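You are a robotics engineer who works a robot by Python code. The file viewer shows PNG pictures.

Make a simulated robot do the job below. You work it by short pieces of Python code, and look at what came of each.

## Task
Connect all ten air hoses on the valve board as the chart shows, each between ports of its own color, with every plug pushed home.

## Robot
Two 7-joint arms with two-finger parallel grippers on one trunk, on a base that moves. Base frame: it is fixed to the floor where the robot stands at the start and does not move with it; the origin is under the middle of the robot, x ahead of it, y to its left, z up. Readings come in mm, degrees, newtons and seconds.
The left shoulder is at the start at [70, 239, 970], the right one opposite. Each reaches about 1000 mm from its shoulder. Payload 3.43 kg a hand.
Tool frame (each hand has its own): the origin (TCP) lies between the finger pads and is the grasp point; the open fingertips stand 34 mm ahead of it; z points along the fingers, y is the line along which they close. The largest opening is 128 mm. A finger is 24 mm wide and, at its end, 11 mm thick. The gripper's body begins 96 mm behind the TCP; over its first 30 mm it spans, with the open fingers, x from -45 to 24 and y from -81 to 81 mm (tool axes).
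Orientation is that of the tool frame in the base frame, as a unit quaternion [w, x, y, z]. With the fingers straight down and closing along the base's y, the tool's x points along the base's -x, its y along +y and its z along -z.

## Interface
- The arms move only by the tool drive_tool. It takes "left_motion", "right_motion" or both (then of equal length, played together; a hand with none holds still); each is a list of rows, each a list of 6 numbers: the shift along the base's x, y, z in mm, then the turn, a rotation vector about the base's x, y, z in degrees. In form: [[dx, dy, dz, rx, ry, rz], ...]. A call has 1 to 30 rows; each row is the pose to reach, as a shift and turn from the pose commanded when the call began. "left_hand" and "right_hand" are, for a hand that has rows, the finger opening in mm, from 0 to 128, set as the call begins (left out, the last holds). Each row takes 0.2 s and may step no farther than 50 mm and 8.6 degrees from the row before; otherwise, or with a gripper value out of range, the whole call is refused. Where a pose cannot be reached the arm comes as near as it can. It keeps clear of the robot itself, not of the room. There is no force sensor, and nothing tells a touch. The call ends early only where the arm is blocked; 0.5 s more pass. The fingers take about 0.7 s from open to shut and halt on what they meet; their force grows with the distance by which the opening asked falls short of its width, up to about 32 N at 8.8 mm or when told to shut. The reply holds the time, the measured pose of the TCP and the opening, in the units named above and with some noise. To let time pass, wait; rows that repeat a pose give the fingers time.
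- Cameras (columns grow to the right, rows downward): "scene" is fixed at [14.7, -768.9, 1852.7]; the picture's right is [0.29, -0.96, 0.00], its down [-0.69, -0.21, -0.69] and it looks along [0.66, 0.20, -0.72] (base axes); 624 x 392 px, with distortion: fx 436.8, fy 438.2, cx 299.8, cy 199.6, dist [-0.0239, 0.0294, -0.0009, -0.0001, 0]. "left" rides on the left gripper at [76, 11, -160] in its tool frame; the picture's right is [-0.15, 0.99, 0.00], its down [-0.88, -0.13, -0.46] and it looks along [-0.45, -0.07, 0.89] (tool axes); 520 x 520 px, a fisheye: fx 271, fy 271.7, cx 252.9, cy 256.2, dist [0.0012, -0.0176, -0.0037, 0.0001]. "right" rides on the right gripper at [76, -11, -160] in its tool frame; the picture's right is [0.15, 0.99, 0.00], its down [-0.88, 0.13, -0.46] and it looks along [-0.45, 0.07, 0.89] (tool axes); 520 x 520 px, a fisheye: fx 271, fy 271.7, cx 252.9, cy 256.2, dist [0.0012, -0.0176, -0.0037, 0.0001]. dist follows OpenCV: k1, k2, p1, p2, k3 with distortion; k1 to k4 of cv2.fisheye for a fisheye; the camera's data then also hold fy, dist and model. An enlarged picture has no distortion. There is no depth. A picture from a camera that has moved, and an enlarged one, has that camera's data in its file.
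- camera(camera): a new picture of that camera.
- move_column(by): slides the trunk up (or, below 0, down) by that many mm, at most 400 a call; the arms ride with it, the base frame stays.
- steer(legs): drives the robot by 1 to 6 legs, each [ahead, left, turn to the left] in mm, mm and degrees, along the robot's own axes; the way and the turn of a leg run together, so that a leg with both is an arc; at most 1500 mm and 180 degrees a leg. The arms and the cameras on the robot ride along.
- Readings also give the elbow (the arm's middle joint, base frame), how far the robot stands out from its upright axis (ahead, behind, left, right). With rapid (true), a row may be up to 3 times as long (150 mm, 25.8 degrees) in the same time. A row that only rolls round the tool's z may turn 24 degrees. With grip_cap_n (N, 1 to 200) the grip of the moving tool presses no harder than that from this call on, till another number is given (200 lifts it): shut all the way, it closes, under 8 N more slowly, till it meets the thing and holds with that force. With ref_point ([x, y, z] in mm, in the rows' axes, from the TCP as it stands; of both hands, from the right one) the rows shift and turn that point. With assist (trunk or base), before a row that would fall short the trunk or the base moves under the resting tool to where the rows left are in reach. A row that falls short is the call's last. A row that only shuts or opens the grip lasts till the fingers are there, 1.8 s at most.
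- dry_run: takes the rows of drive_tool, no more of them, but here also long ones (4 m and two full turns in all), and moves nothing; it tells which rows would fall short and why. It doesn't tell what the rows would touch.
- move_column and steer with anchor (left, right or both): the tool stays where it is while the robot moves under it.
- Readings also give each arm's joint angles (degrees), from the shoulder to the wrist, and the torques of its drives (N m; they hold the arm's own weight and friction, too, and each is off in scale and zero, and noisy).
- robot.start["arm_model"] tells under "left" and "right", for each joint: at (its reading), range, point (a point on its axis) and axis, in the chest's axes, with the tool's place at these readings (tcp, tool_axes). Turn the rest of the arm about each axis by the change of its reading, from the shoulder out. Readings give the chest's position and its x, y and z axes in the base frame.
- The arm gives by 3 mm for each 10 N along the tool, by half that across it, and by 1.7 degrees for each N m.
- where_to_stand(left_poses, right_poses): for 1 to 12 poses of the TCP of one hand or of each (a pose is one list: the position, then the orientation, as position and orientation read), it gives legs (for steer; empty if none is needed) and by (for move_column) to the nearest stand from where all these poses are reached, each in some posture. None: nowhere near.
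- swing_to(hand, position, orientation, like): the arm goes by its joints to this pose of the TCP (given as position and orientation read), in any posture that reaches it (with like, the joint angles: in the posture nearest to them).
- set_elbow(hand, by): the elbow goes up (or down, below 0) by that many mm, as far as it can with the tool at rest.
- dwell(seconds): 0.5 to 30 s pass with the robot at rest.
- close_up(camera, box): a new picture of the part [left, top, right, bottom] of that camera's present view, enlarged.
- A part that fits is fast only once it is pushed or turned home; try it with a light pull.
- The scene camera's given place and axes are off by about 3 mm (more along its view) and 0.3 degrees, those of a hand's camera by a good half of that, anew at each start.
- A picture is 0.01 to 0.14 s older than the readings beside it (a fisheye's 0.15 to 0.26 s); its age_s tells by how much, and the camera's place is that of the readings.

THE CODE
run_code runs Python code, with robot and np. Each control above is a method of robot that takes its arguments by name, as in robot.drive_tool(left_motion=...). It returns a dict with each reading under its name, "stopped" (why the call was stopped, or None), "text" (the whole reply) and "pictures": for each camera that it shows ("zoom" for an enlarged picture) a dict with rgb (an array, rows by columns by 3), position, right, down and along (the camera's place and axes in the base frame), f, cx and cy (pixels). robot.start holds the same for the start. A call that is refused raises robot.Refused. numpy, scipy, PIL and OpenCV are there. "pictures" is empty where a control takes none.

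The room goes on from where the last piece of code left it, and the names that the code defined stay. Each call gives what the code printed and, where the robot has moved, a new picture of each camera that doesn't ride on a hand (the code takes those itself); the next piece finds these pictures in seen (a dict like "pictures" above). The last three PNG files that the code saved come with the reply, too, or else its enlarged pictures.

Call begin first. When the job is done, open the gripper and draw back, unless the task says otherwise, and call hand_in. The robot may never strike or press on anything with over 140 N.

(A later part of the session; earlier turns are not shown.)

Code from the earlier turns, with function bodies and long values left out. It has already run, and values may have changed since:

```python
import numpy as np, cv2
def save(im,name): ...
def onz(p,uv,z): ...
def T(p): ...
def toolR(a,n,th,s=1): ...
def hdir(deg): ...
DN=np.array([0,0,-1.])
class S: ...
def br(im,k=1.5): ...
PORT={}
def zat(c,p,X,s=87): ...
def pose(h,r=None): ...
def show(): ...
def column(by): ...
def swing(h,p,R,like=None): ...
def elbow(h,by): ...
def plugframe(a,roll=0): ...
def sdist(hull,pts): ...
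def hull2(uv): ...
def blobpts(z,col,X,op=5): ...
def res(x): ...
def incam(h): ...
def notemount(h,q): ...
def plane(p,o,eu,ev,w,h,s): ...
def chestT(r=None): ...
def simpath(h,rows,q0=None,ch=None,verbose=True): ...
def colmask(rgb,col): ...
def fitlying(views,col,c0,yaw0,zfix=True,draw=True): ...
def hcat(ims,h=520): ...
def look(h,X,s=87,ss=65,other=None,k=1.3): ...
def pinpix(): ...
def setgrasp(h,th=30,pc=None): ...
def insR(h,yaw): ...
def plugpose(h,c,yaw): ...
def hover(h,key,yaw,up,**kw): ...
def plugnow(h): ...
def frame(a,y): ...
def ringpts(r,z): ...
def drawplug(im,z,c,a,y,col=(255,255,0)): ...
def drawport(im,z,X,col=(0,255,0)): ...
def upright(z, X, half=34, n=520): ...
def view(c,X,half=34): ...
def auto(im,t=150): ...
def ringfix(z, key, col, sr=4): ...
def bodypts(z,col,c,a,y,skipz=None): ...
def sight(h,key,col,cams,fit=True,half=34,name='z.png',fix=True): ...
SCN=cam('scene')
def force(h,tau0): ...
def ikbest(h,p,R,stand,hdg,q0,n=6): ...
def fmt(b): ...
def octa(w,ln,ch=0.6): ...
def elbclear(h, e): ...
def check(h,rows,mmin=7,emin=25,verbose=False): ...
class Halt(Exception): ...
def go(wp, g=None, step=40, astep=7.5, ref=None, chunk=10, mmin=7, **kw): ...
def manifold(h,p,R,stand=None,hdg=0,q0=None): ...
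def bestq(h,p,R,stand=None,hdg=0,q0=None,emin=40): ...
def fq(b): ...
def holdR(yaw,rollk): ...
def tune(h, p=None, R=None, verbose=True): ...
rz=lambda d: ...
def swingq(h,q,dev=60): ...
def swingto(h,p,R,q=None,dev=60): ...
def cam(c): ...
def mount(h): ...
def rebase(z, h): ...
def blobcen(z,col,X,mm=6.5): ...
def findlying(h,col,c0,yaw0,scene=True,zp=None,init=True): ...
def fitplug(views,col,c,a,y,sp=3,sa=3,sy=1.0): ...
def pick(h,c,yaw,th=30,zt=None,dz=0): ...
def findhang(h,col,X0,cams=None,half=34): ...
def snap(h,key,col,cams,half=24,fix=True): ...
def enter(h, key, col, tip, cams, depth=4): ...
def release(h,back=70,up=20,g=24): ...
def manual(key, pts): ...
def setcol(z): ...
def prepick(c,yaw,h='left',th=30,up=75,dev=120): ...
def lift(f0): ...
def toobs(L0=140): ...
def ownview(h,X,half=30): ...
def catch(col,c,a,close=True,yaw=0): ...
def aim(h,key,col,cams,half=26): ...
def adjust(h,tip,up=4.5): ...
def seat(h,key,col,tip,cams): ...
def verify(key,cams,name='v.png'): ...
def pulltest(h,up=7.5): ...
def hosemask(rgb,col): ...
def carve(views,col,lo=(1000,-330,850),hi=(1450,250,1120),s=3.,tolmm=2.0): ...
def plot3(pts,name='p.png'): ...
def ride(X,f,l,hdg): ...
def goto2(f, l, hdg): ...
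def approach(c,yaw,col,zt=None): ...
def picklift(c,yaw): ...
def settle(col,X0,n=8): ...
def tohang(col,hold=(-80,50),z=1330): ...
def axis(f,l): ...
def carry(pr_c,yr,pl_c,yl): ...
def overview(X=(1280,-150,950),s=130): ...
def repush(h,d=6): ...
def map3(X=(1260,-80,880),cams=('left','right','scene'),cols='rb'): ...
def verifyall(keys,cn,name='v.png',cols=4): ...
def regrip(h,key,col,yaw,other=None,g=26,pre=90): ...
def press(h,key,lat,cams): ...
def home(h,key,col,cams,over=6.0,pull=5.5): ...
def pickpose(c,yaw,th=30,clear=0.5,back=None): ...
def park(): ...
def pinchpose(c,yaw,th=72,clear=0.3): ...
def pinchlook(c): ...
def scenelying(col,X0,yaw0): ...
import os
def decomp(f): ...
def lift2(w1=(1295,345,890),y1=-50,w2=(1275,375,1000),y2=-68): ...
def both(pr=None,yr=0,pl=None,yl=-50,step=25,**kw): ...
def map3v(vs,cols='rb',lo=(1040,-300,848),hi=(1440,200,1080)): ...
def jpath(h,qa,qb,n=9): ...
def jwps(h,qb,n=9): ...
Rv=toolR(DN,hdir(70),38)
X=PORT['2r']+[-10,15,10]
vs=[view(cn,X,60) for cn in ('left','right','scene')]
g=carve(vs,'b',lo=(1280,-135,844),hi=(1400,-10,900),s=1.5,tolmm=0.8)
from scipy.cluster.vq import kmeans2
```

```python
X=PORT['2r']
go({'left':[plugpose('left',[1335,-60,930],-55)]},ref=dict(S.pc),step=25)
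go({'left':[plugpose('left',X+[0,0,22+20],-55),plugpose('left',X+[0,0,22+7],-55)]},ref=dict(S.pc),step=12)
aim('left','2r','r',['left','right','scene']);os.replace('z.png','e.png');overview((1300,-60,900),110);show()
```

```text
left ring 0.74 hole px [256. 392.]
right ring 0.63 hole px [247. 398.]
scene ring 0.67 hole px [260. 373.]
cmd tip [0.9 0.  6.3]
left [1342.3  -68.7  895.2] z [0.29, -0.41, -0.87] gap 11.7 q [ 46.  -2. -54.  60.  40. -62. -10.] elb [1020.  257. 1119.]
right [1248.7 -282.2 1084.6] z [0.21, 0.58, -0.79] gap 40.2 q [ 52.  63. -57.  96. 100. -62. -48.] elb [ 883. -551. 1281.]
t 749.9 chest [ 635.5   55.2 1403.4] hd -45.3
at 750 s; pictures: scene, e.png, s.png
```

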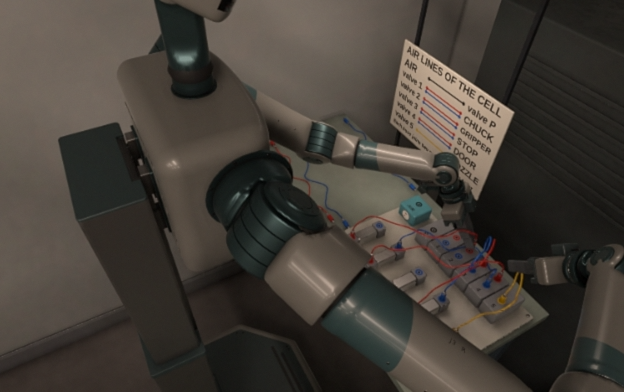

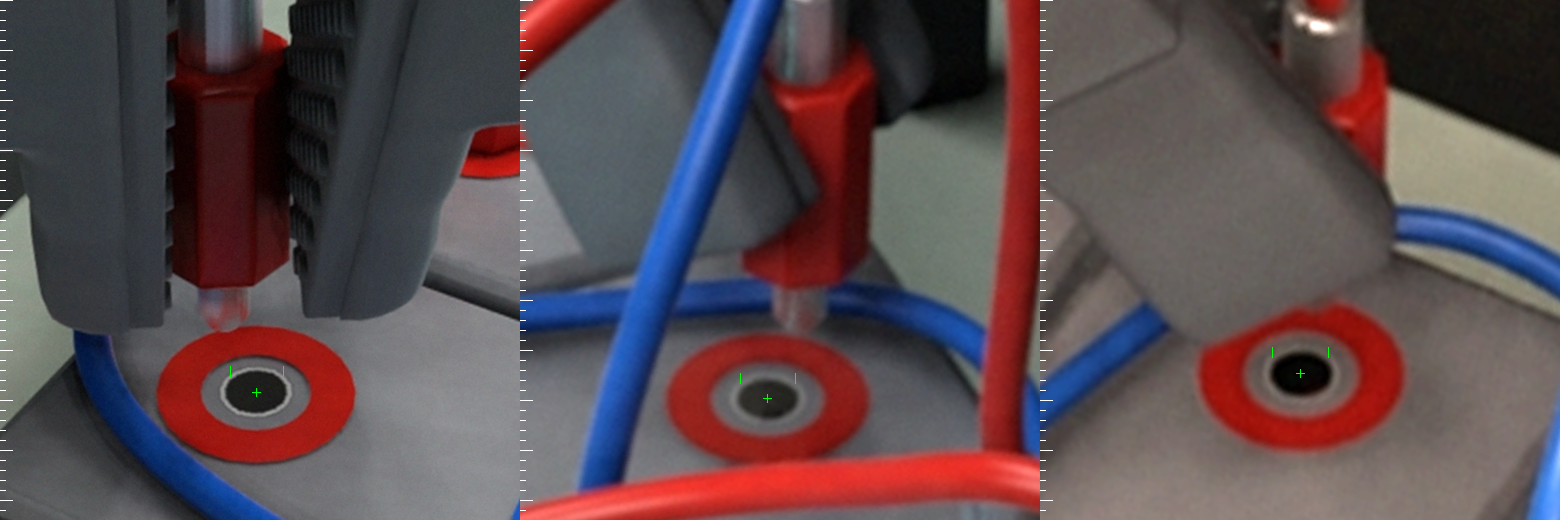

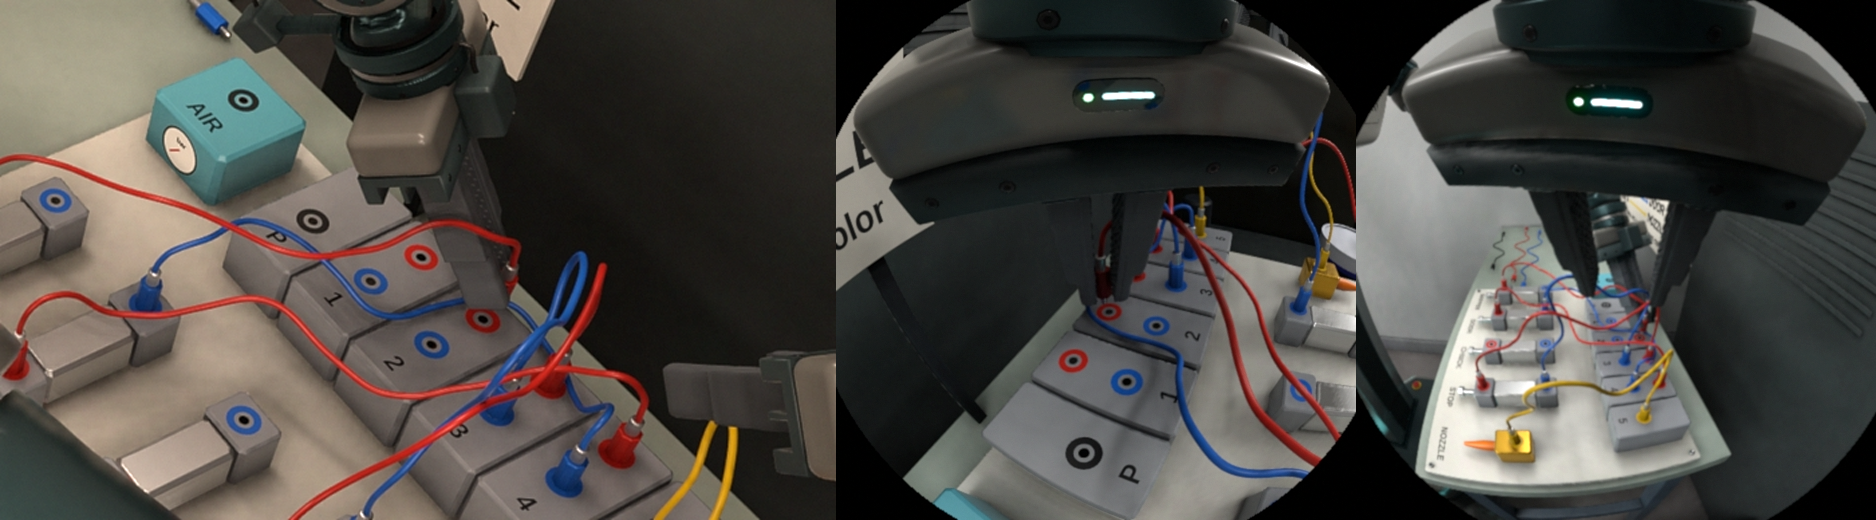

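```python
tip=manual('2r',[(222,331,256,392),(799,336,768,398),None])
p,R=pose('left');P0=p-tip   # tcp with the tip on the port
go({'left':[(P0+[0,6,5],R),(P0+[0,7,1.3],R)]},step=4,fz=False)
s0=view('right',X+[0,10,5],40)
go({'left':[(P0+[-1,30,1.3],R)]},step=5,fz=False,tol=10)
s1=view('right',X+[0,10,5],40);s2=view('left',X+[0,10,5],40)
go({'left':[(P0+[-1,22,2],R),(P0+[0,5,6],R),(P0+[0,0,6],R)]},step=6,fz=False)
s3=view('right',X+[0,10,5],40)
save(hcat([auto(s['rgb']) for s in (s0,s1,s2,s3)],420),'s.png')
aim('left','2r','r',['left','right'])
```

```text
tip [3.7 0.2 7.8] [0.2, 0.2]
left ring 0.69 hole px [257. 374.]
right ring 0.56 hole px [248. 399.]
cmd tip [-2.7 -0.2  4.5]
at 754 s; pictures: scene, s.png, z.png
```

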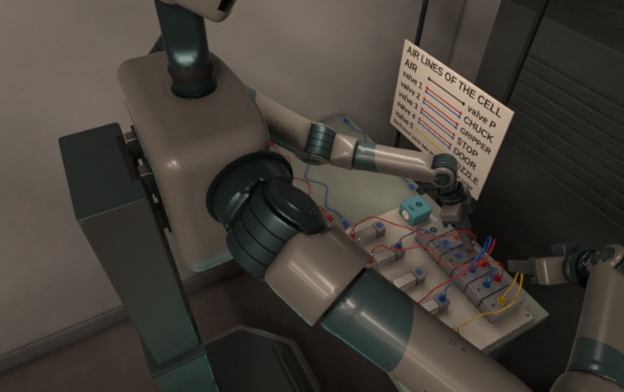

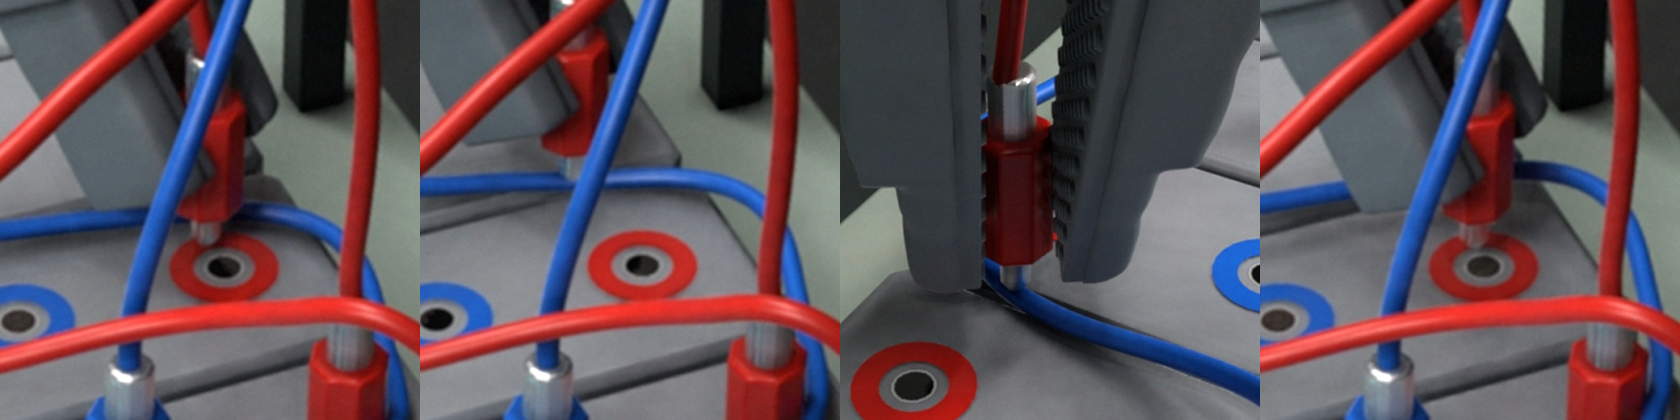

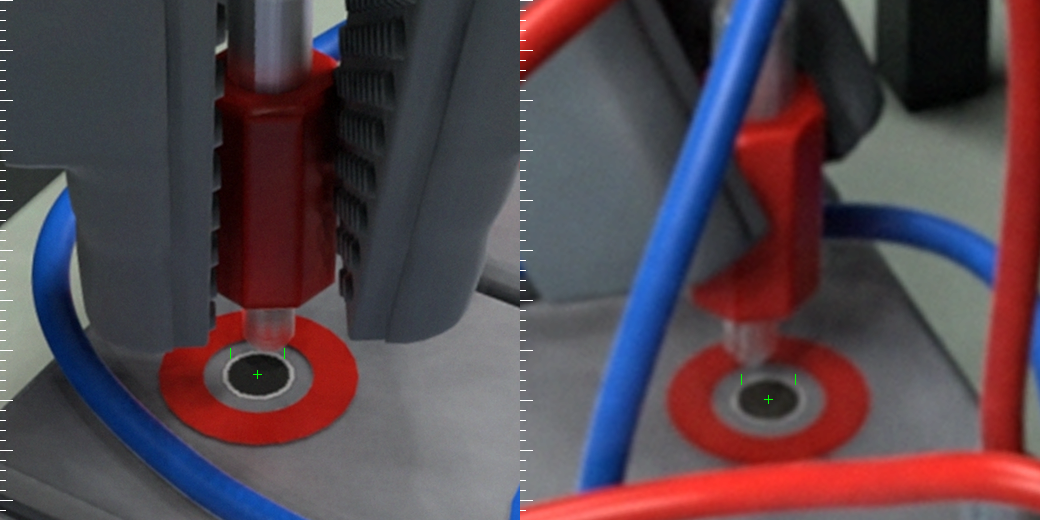

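```python
v=S.vs[0];z2,sc,off=ringfix(v,'2r','r')
print(onz(z2,np.array([[52,270],[62,340],[100,400],[160,460],[230,505]],float),844.6).round(1))
tip=manual('2r',[(269,355,259,374),(749,367,768,399)])
adjust('left',tip,4.0);aim('left','2r','r',['left','right'])
p,R=pose('left');print([ (p+R@[12,y,34]).round(1) for y in (-17,-6,6,17)])
```

```text
[[1376.8  -85.9  844.6]
 [1369.1  -77.   844.6]
 [1360.4  -71.5  844.6]
 [1350.4  -67.4  844.6]
 [1341.2  -65.8  844.6]]
tip [-1.7  0.8  4.9] [0.0, 0.0]
left ring 0.73 hole px [256. 374.]
right ring 0.52 hole px [250. 400.]
cmd tip [-1.  -1.1  3.6]
[array([1327.3,  -84.9,  859.1]), array([1336.3,  -78.6,  859.1]), array([1346.2,  -71.7,  859.1]), array([1355.2,  -65.4,  859.1])]
at 754 s; pictures: scene, z.png
```

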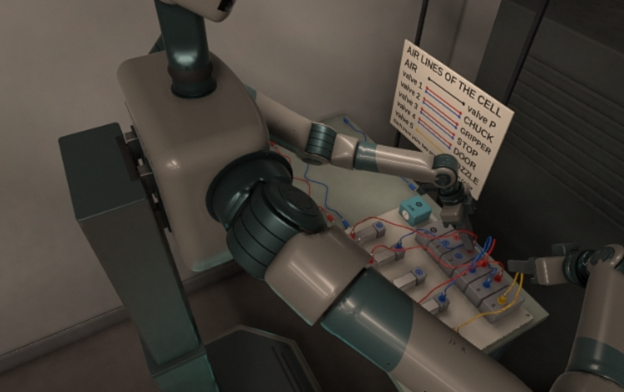

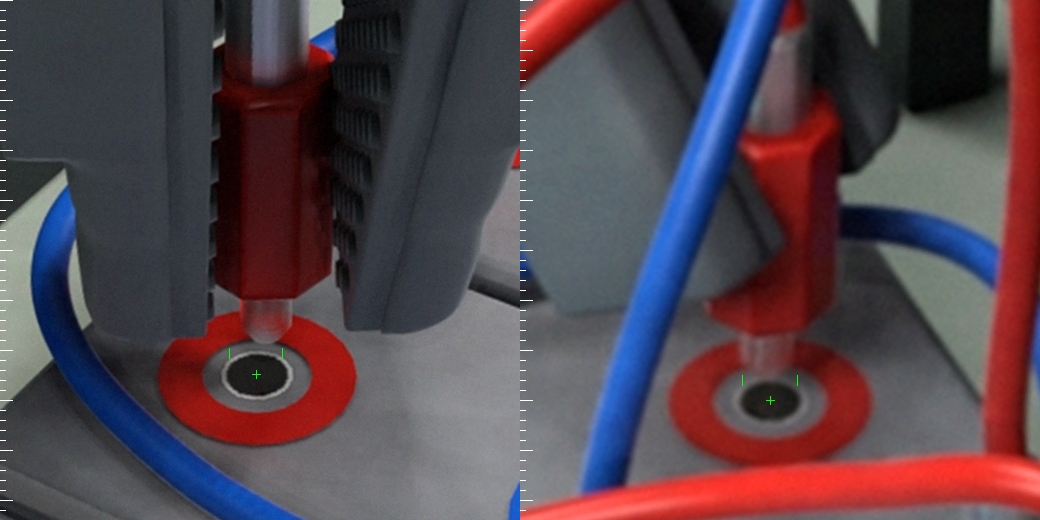

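```python
tip=manual('2r',[(265,343,258,375),(768,380,770,401)])
adjust('left',tip,3.5);aim('left','2r','r',['left','right'])
```

```text
tip [-0.4 -1.   4.6] [0.2, 0.2]
left ring 0.63 hole px [250. 394.]
right ring 0.54 hole px [248. 400.]
cmd tip [-0.6 -0.1  2.4]
at 755 s; pictures: scene, z.png
```

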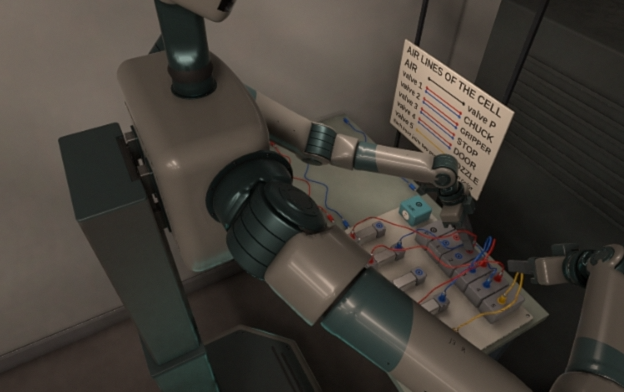

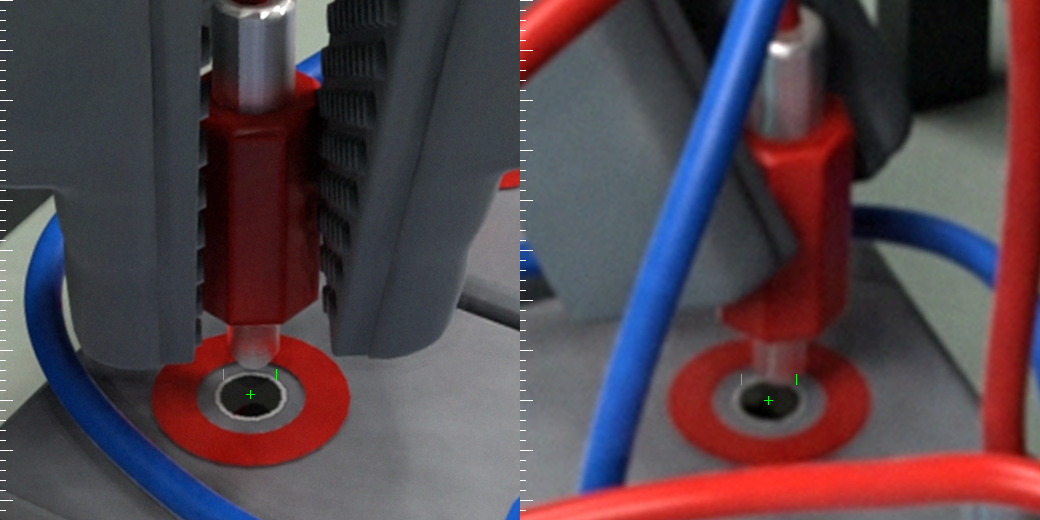

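```python
tip=manual('2r',[(253,368,251,396),(779,386,769,401)])
seat('left','2r','r',tip*[0.7,0.7,1],['left','right'])
```

```text
tip [ 0.5 -1.3  3.6] [0.03, 0.03]
enter: meas-cmd [ 0.2 -0.5  0.9] force [ 0.8  0.6 -5.9]
push: meas-cmd [ 0.9 -0.1  6.6] force [  3.2  -2.2 -16. ] gap 11.9
pull: moved [ 0.4 -0.4  0.5] force [-4.2  5.2  8.1]
push2: moved [ 0.   0.1 -0.2] force [  2.9   0.1 -16. ]
face in tool [ 1.1 -0.3 42.9] expected [ 1.7  0.  43.7]
at 762 s; pictures: scene, e.png, z.png
```

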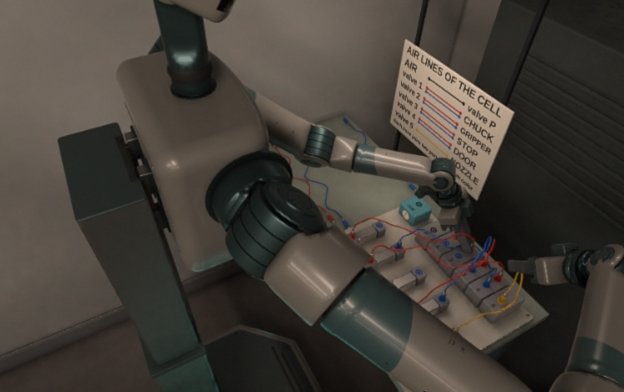

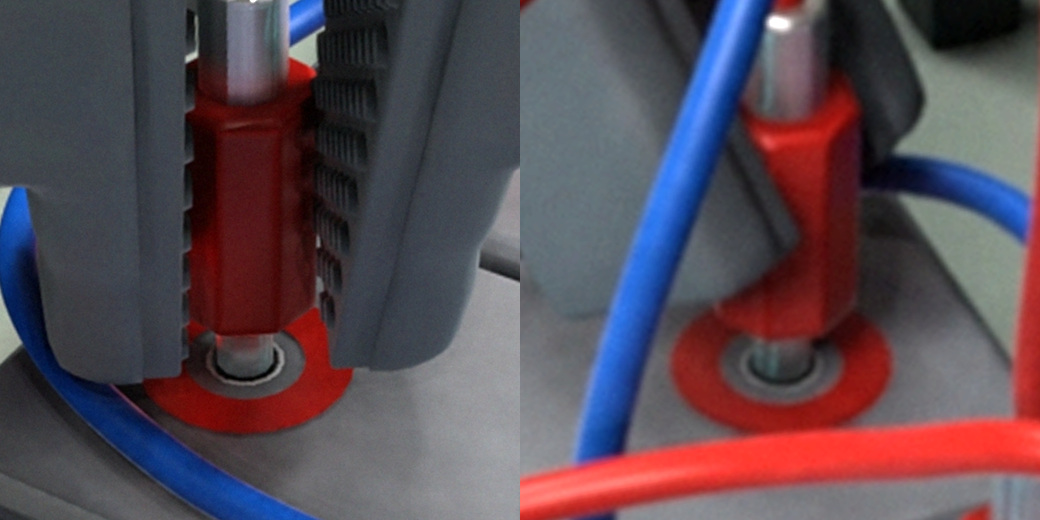

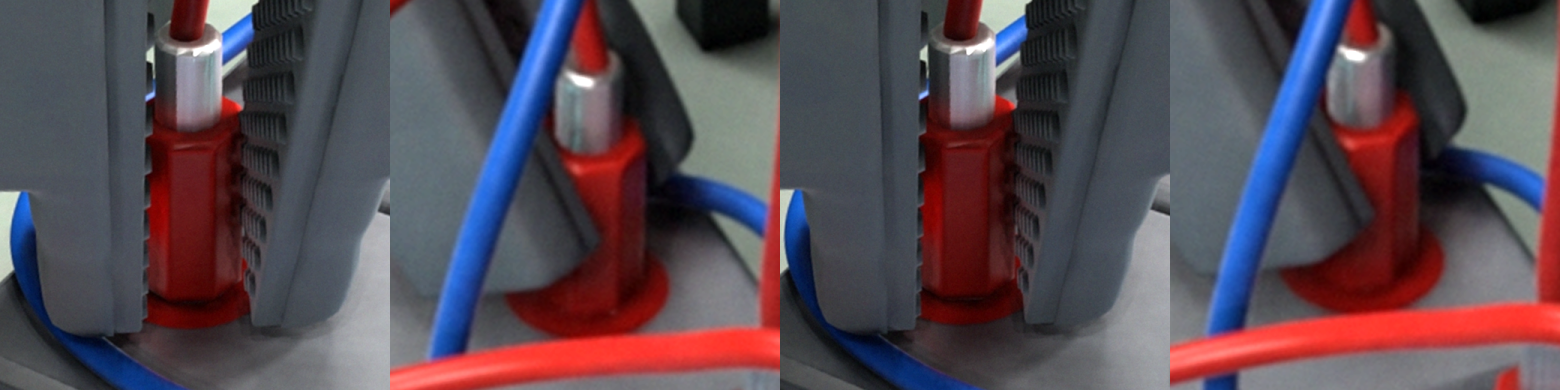

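```python
release('left',back=45,up=8,g=26)
verifyall(['2r','3r','3b'],'left','v.png');verifyall(['2r','3r','3b'],'right','w.png');verifyall(['2r','3r','3b'],'scene','x.png')
```

```text
at 764 s; pictures: scene, v.png, w.png, x.png
```

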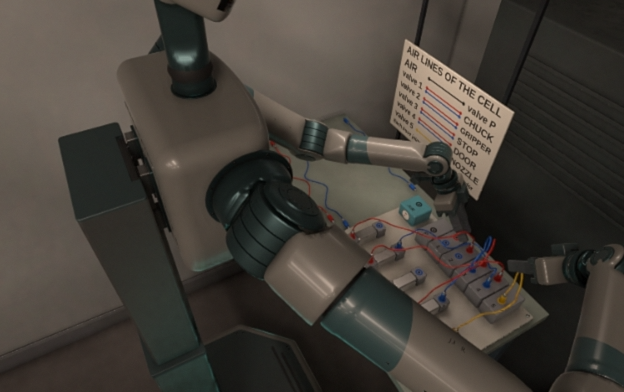

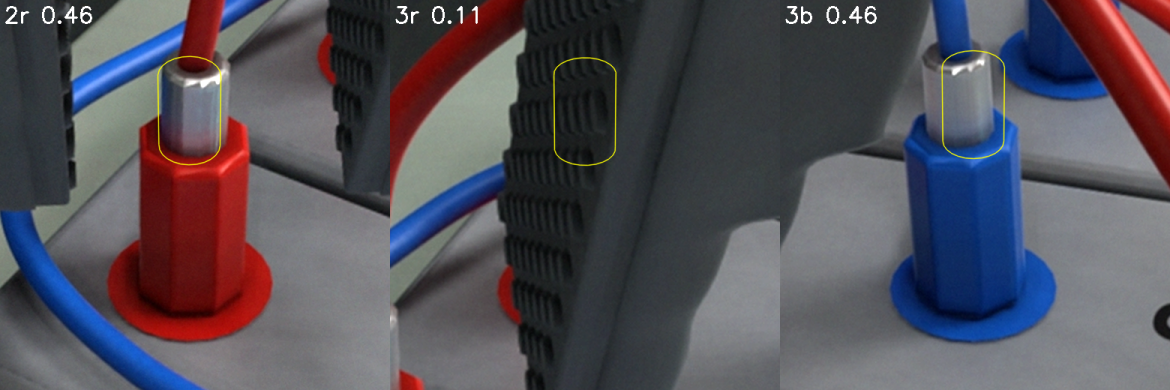

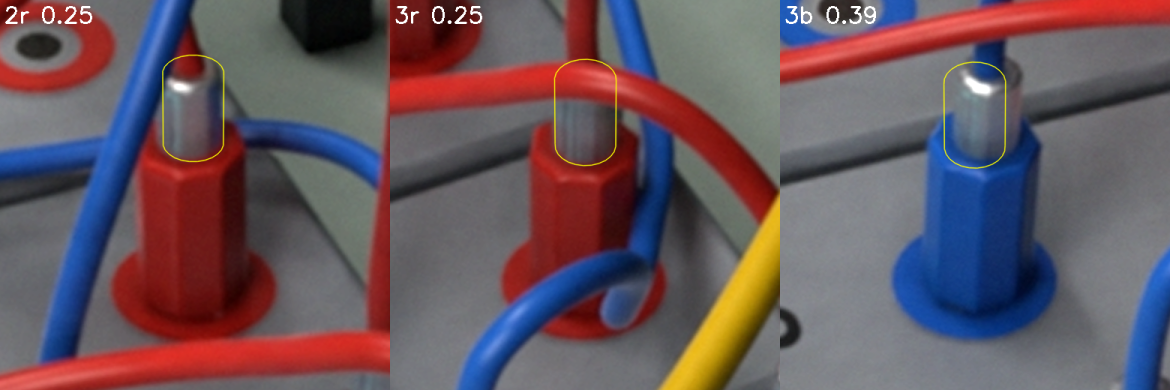

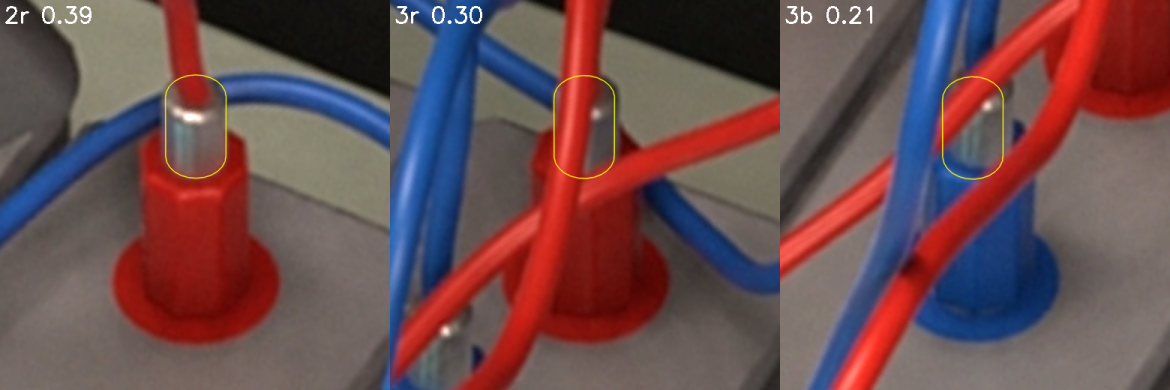

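```python
p,R=pose('left')
go({'left':[(p+[-15,25,60],R),([1240,130,1080],toolR(DN,hdir(-60),32))]},step=30)
go({'right':[([1230,-300,1200],toolR(DN,hdir(35),60))]})
show();overview((1240,-30,900),130)
```

```text
left [1240.3  131.5 1078.4] z [0.26, -0.46, -0.85] gap 25.9 q [ 43.  28. -42. 111.  57. -87.  -3.] elb [ 983.  479. 1133.]
right [1230.2 -300.4 1199.9] z [0.71, 0.49, -0.5] gap 40.2 q [ 45.  81. -54. 122.  72. -26.   9.] elb [ 778. -603. 1349.]
t 768.7 chest [ 634.2   57.1 1399.6] hd -45.3
at 769 s; pictures: scene, s.png
```

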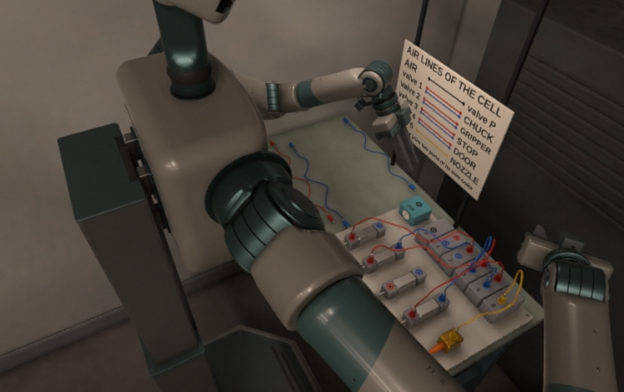

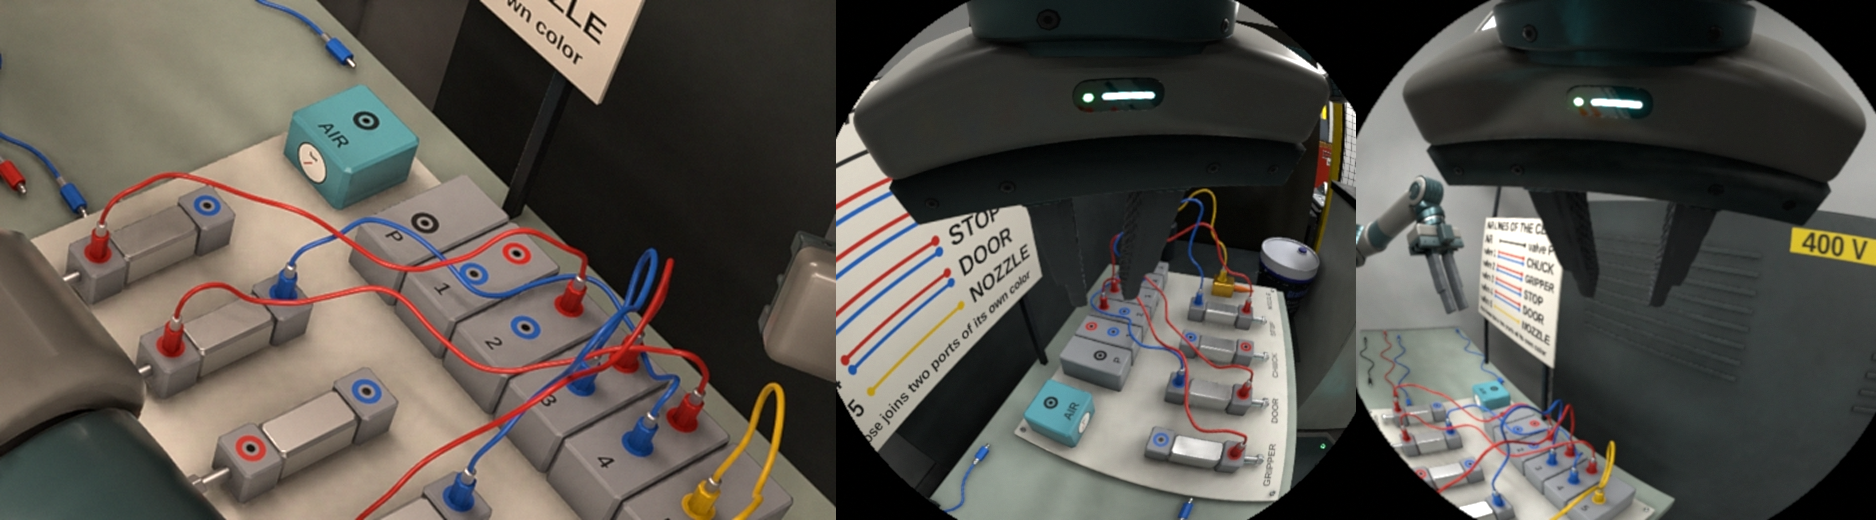

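```python
goto2(615,190,-45.5);setcol(1400);show()
r_=scenelying('b',[1117,208],-90);print(r_)
z=zat('scene',SCN,np.array([1120,400,790.]),170);save(br(z['rgb'],1.3),'b.png')
```

```text
left [1226.8  260.9 1077.9] z [0.27, -0.46, -0.85] gap 25.9 q [ 43.  28. -42. 111.  56. -87.  -3.] elb [ 969.  606. 1131.]
right [1216.6 -170.  1198.6] z [0.71, 0.5, -0.5] gap 40.2 q [ 45.  81. -54. 122.  72. -26.   9.] elb [ 760. -469. 1348.]
t 771.5 chest [ 618.2  187.5 1400.7] hd -45.1
[1118.3  209.5  785.5] -90.37233507480448
(array([1118.3,  209.5,  785.5]), np.float64(-90.37233507480448))
at 772 s; pictures: scene, v.png, b.png
```

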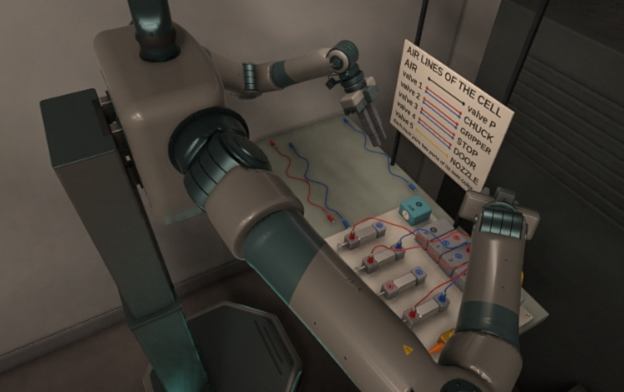

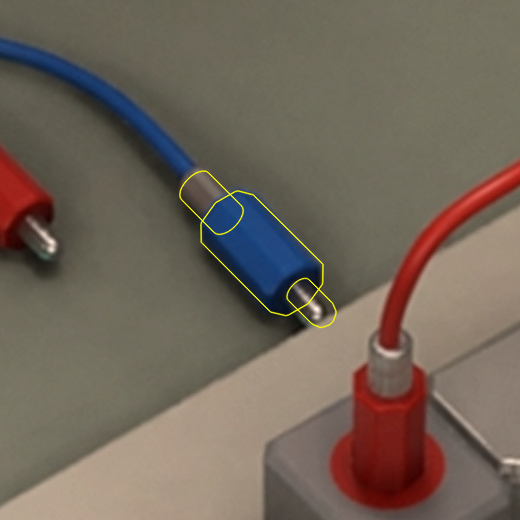

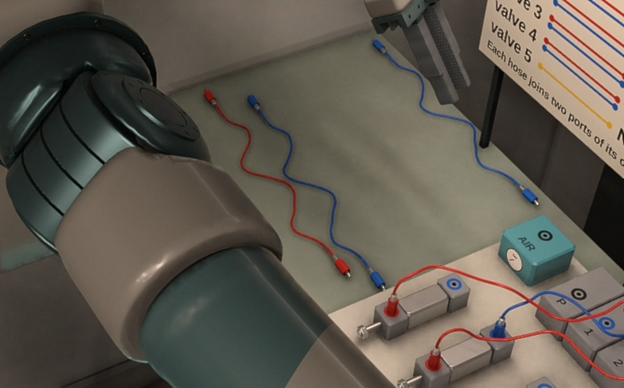

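```python
c,yaw=approach(r_[0],-90,'b')
```

```text
m=25 q=[  8.   8.  -4.  90.  69. -90.  99.] elb=[781. 487. 986.] | at plug m=26 q=[  9.   3.  -3.  77.  64. -86.  87.] elb=[786. 450. 983.]
left [1120.4  249.3  848.1] z [-0.01, -0.87, -0.5] gap 24.1 q [  9.   8.  -6.  84.  69. -86.  95.] elb [780. 484. 983.]
right [1216.4 -170.1 1198.9] z [0.72, 0.49, -0.5] gap 40.2 q [ 45.  81. -54. 122.  72. -26.   9.] elb [ 764. -470. 1348.]
t 776.4 chest [ 618.2  187.6 1401. ] hd -45.1
plug [1116.2  209.1  785.5] -93.4
at 776 s; pictures: scene, z.png
```

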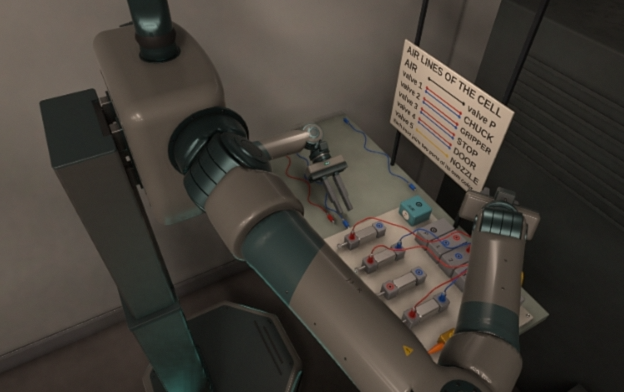

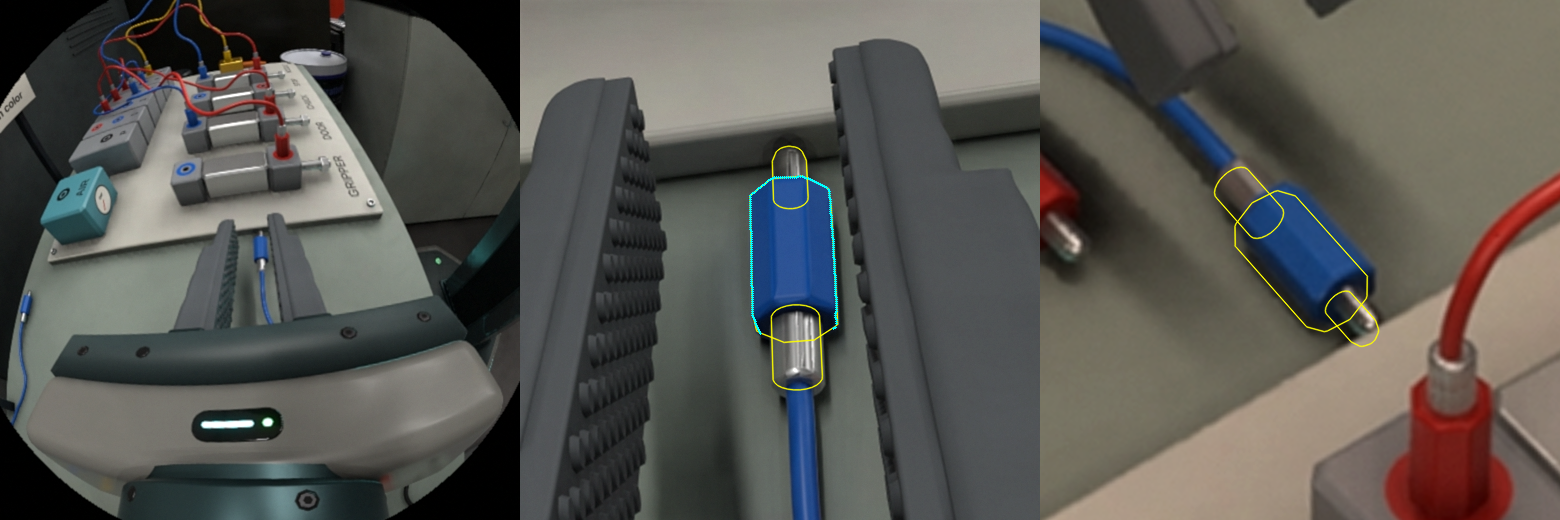

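```python
picklift(c+[0.7,1.5,0],-92)
```

```text
gap 11.9 pc [-4.3  0.  33.3]
left [1285.   311.1 1329.9] z [0.7, -0.67, -0.25] gap 11.9 q [ 32.  10.  -1. 122.  49. -80. 103.] elb [ 933.  500. 1105.]
right [1214.2 -170.3 1247.4] z [0.71, 0.49, -0.5] gap 40.2 q [ 46.  81. -55. 122.  72. -26.   9.] elb [ 763. -471. 1396.]
t 787.2 chest [ 618.4  187.4 1446. ] hd -45.1
at 788 s; pictures: scene, g.png, s.png
```

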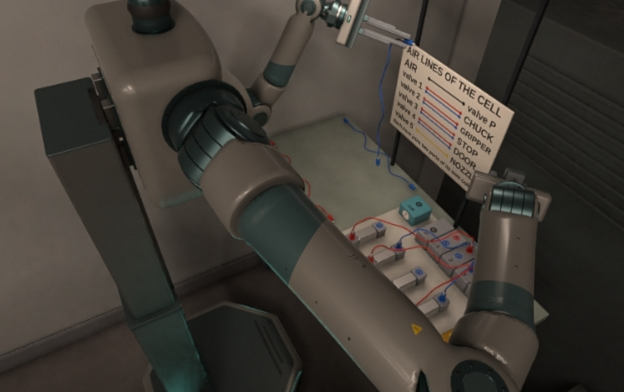

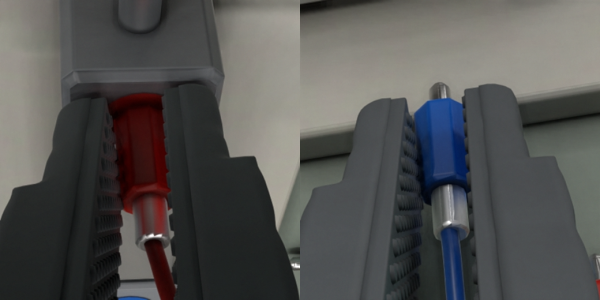

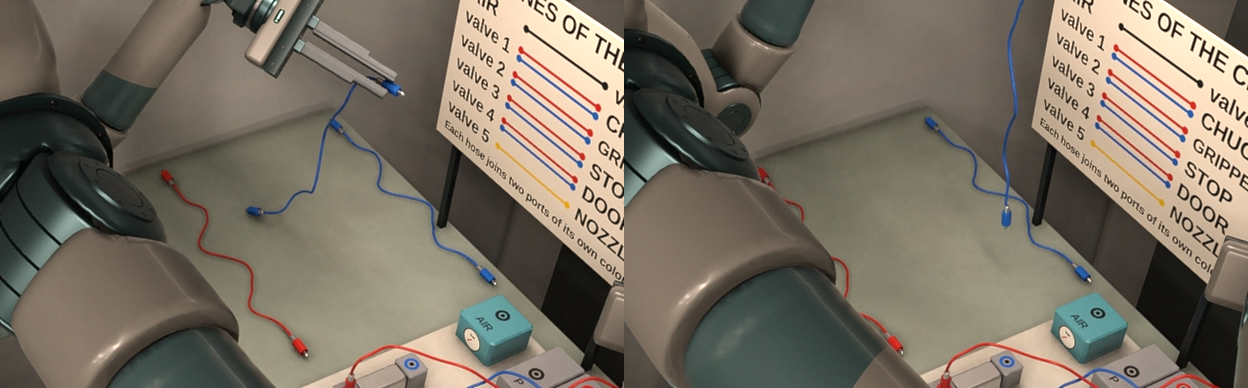

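```python
c,a=tohang('b');show()
```

```text
[[232.6, 271.6], [232.6, 271.7], [232.5, 271.4]]
tri [1279.8  144.2  891.2] [0.42, 0.42]
[1280.1  144.5  894.1] [  4.    0.4 -57.2]
left [1271.5   99.7 1331.9] z [0.53, -0.79, -0.32] gap 11.9 q [ 37.  -7. -17. 114.  38. -83. 112.] elb [ 965.  365. 1131.]
right [1189.8  140.3  961. ] z [0.5, -0.01, -0.87] gap 50.1 q [ 37.  20. -68. 107.  14. -91.  68.] elb [ 940. -170. 1126.]
t 808.5 chest [ 619.4  189.  1448.8] hd -45.1
at 808 s; pictures: scene, z.png
```

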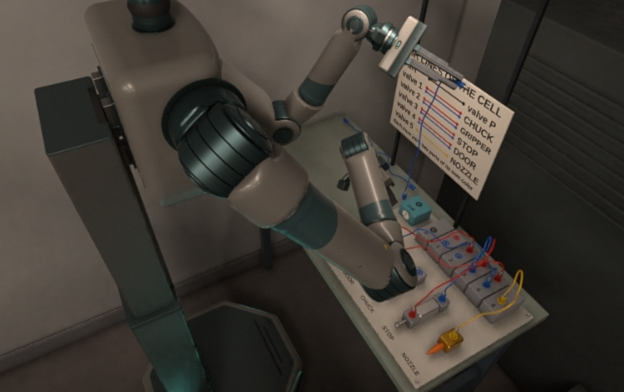

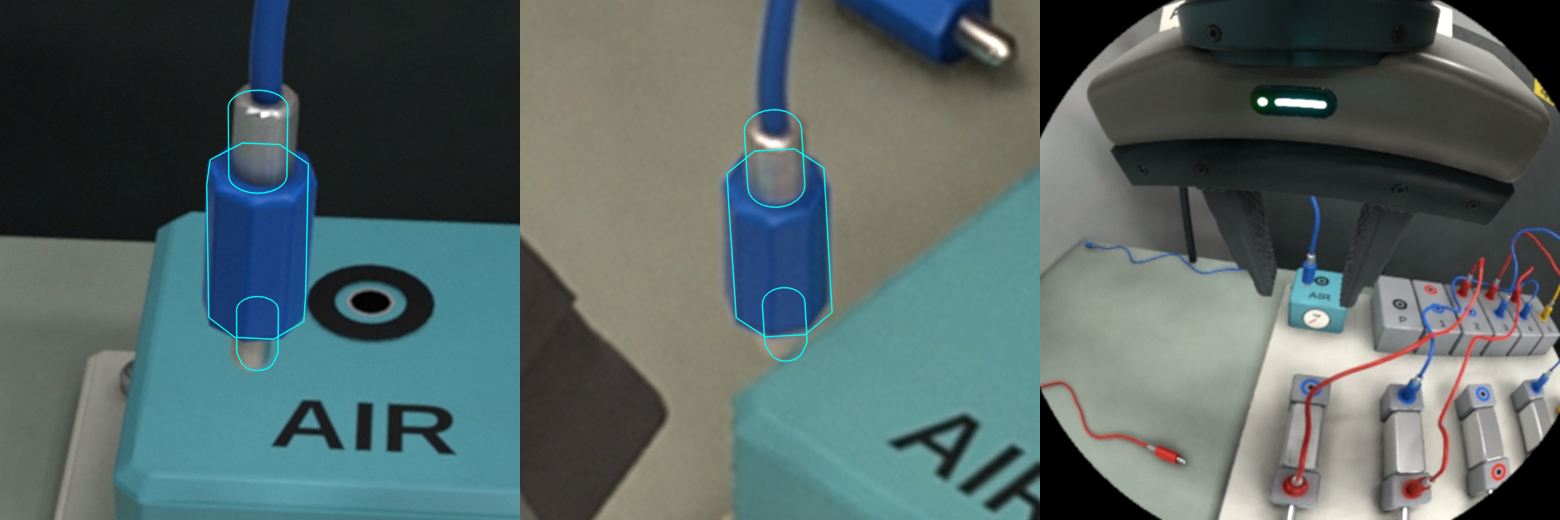

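```python
catch('b',c+[0,0,-0.5],axis(4.5,3.3));os.replace('z.png','e.png')
assert 11<S.r['right_finger_gap']<13
carry([1275,-20,1040],0,[1220,220,1080],-60)
goto2(622,100,-45.5);setcol(1420);show()
overview((1280,-60,900),110)
```

```text
shift [2.  0.7 0.1]
gap 12.4
left [1209.   237.2 1109.1] z [0.25, -0.43, -0.87] gap 11.9 q [ 43.  27. -47. 112.  54. -87.   1.] elb [ 973.  598. 1176.]
right [1258.5  -20.1 1069.3] z [0.5, 0.0, -0.86] gap 12.4 q [ 45.  38. -57. 113.  33. -88.  58.] elb [ 951. -295. 1215.]
t 821.9 chest [ 619.3  188.9 1449. ] hd -45.1
left [1215.2  146.4 1078. ] z [0.25, -0.43, -0.87] gap 11.9 q [ 43.  27. -47. 112.  54. -87.   1.] elb [ 981.  505. 1151.]
right [1264.  -110.  1039.7] z [0.5, -0.0, -0.86] gap 12.4 q [ 45.  38. -57. 113.  33. -88.  58.] elb [ 952. -386. 1184.]
t 825.4 chest [ 626.1   95.5 1420.4] hd -45.1
at 825 s; pictures: scene, e.png, s.png
```

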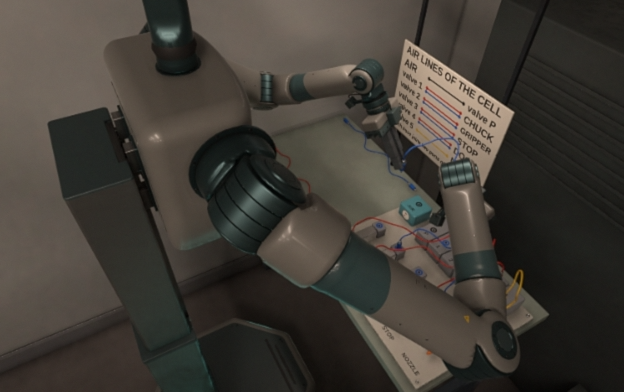

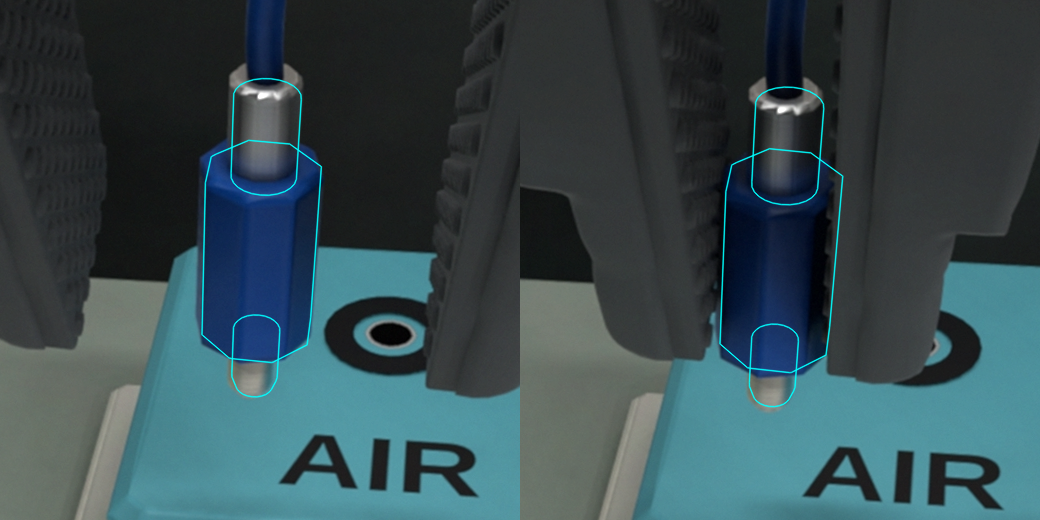

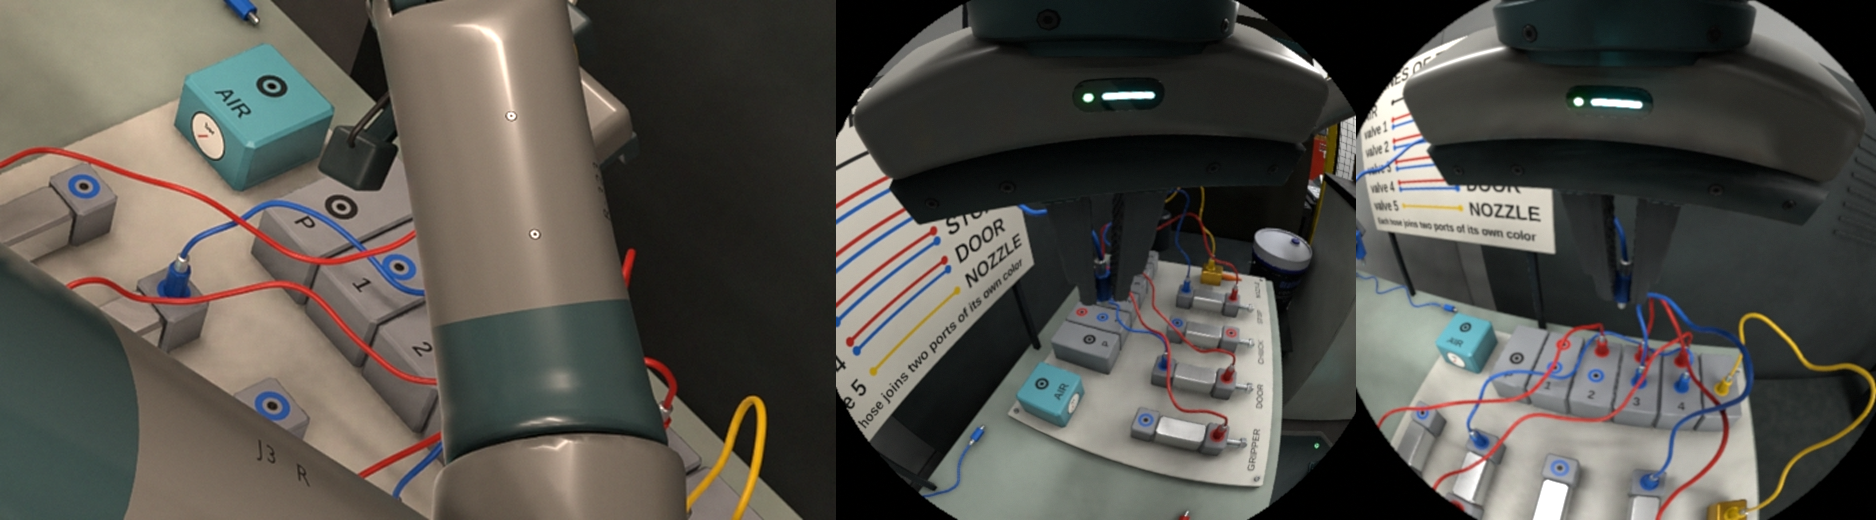

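```python
X=np.array([1280,-70,900.])
v1=zat('right',cam('right'),X,270)
both([1285,-30,1010],-8,[1260,190,1030],-45)
vs=[v1,zat('right',cam('right'),X,270),zat('left',cam('left'),X,220)]
pts=map3v(vs,'rb',lo=(1100,-250,846),hi=(1400,150,1060))
save(hcat([br(v['rgb'][::-1,::-1],1.3) for v in vs]),'s.png');show()
```

```text
left [1244.6  206.1 1057.9] z [0.35, -0.35, -0.87] gap 11.9 q [ 40.  30. -44. 111.  48. -85.   9.] elb [ 953.  529. 1142.]
right [1268.3  -28.8 1036.5] z [0.5, -0.07, -0.86] gap 12.4 q [ 47.  25. -60. 108.  25. -98.  68.] elb [ 988. -301. 1158.]
t 826.7 chest [ 627.    96.2 1420.4] hd -45.2
at 827 s; pictures: scene, p.png, s.png
```

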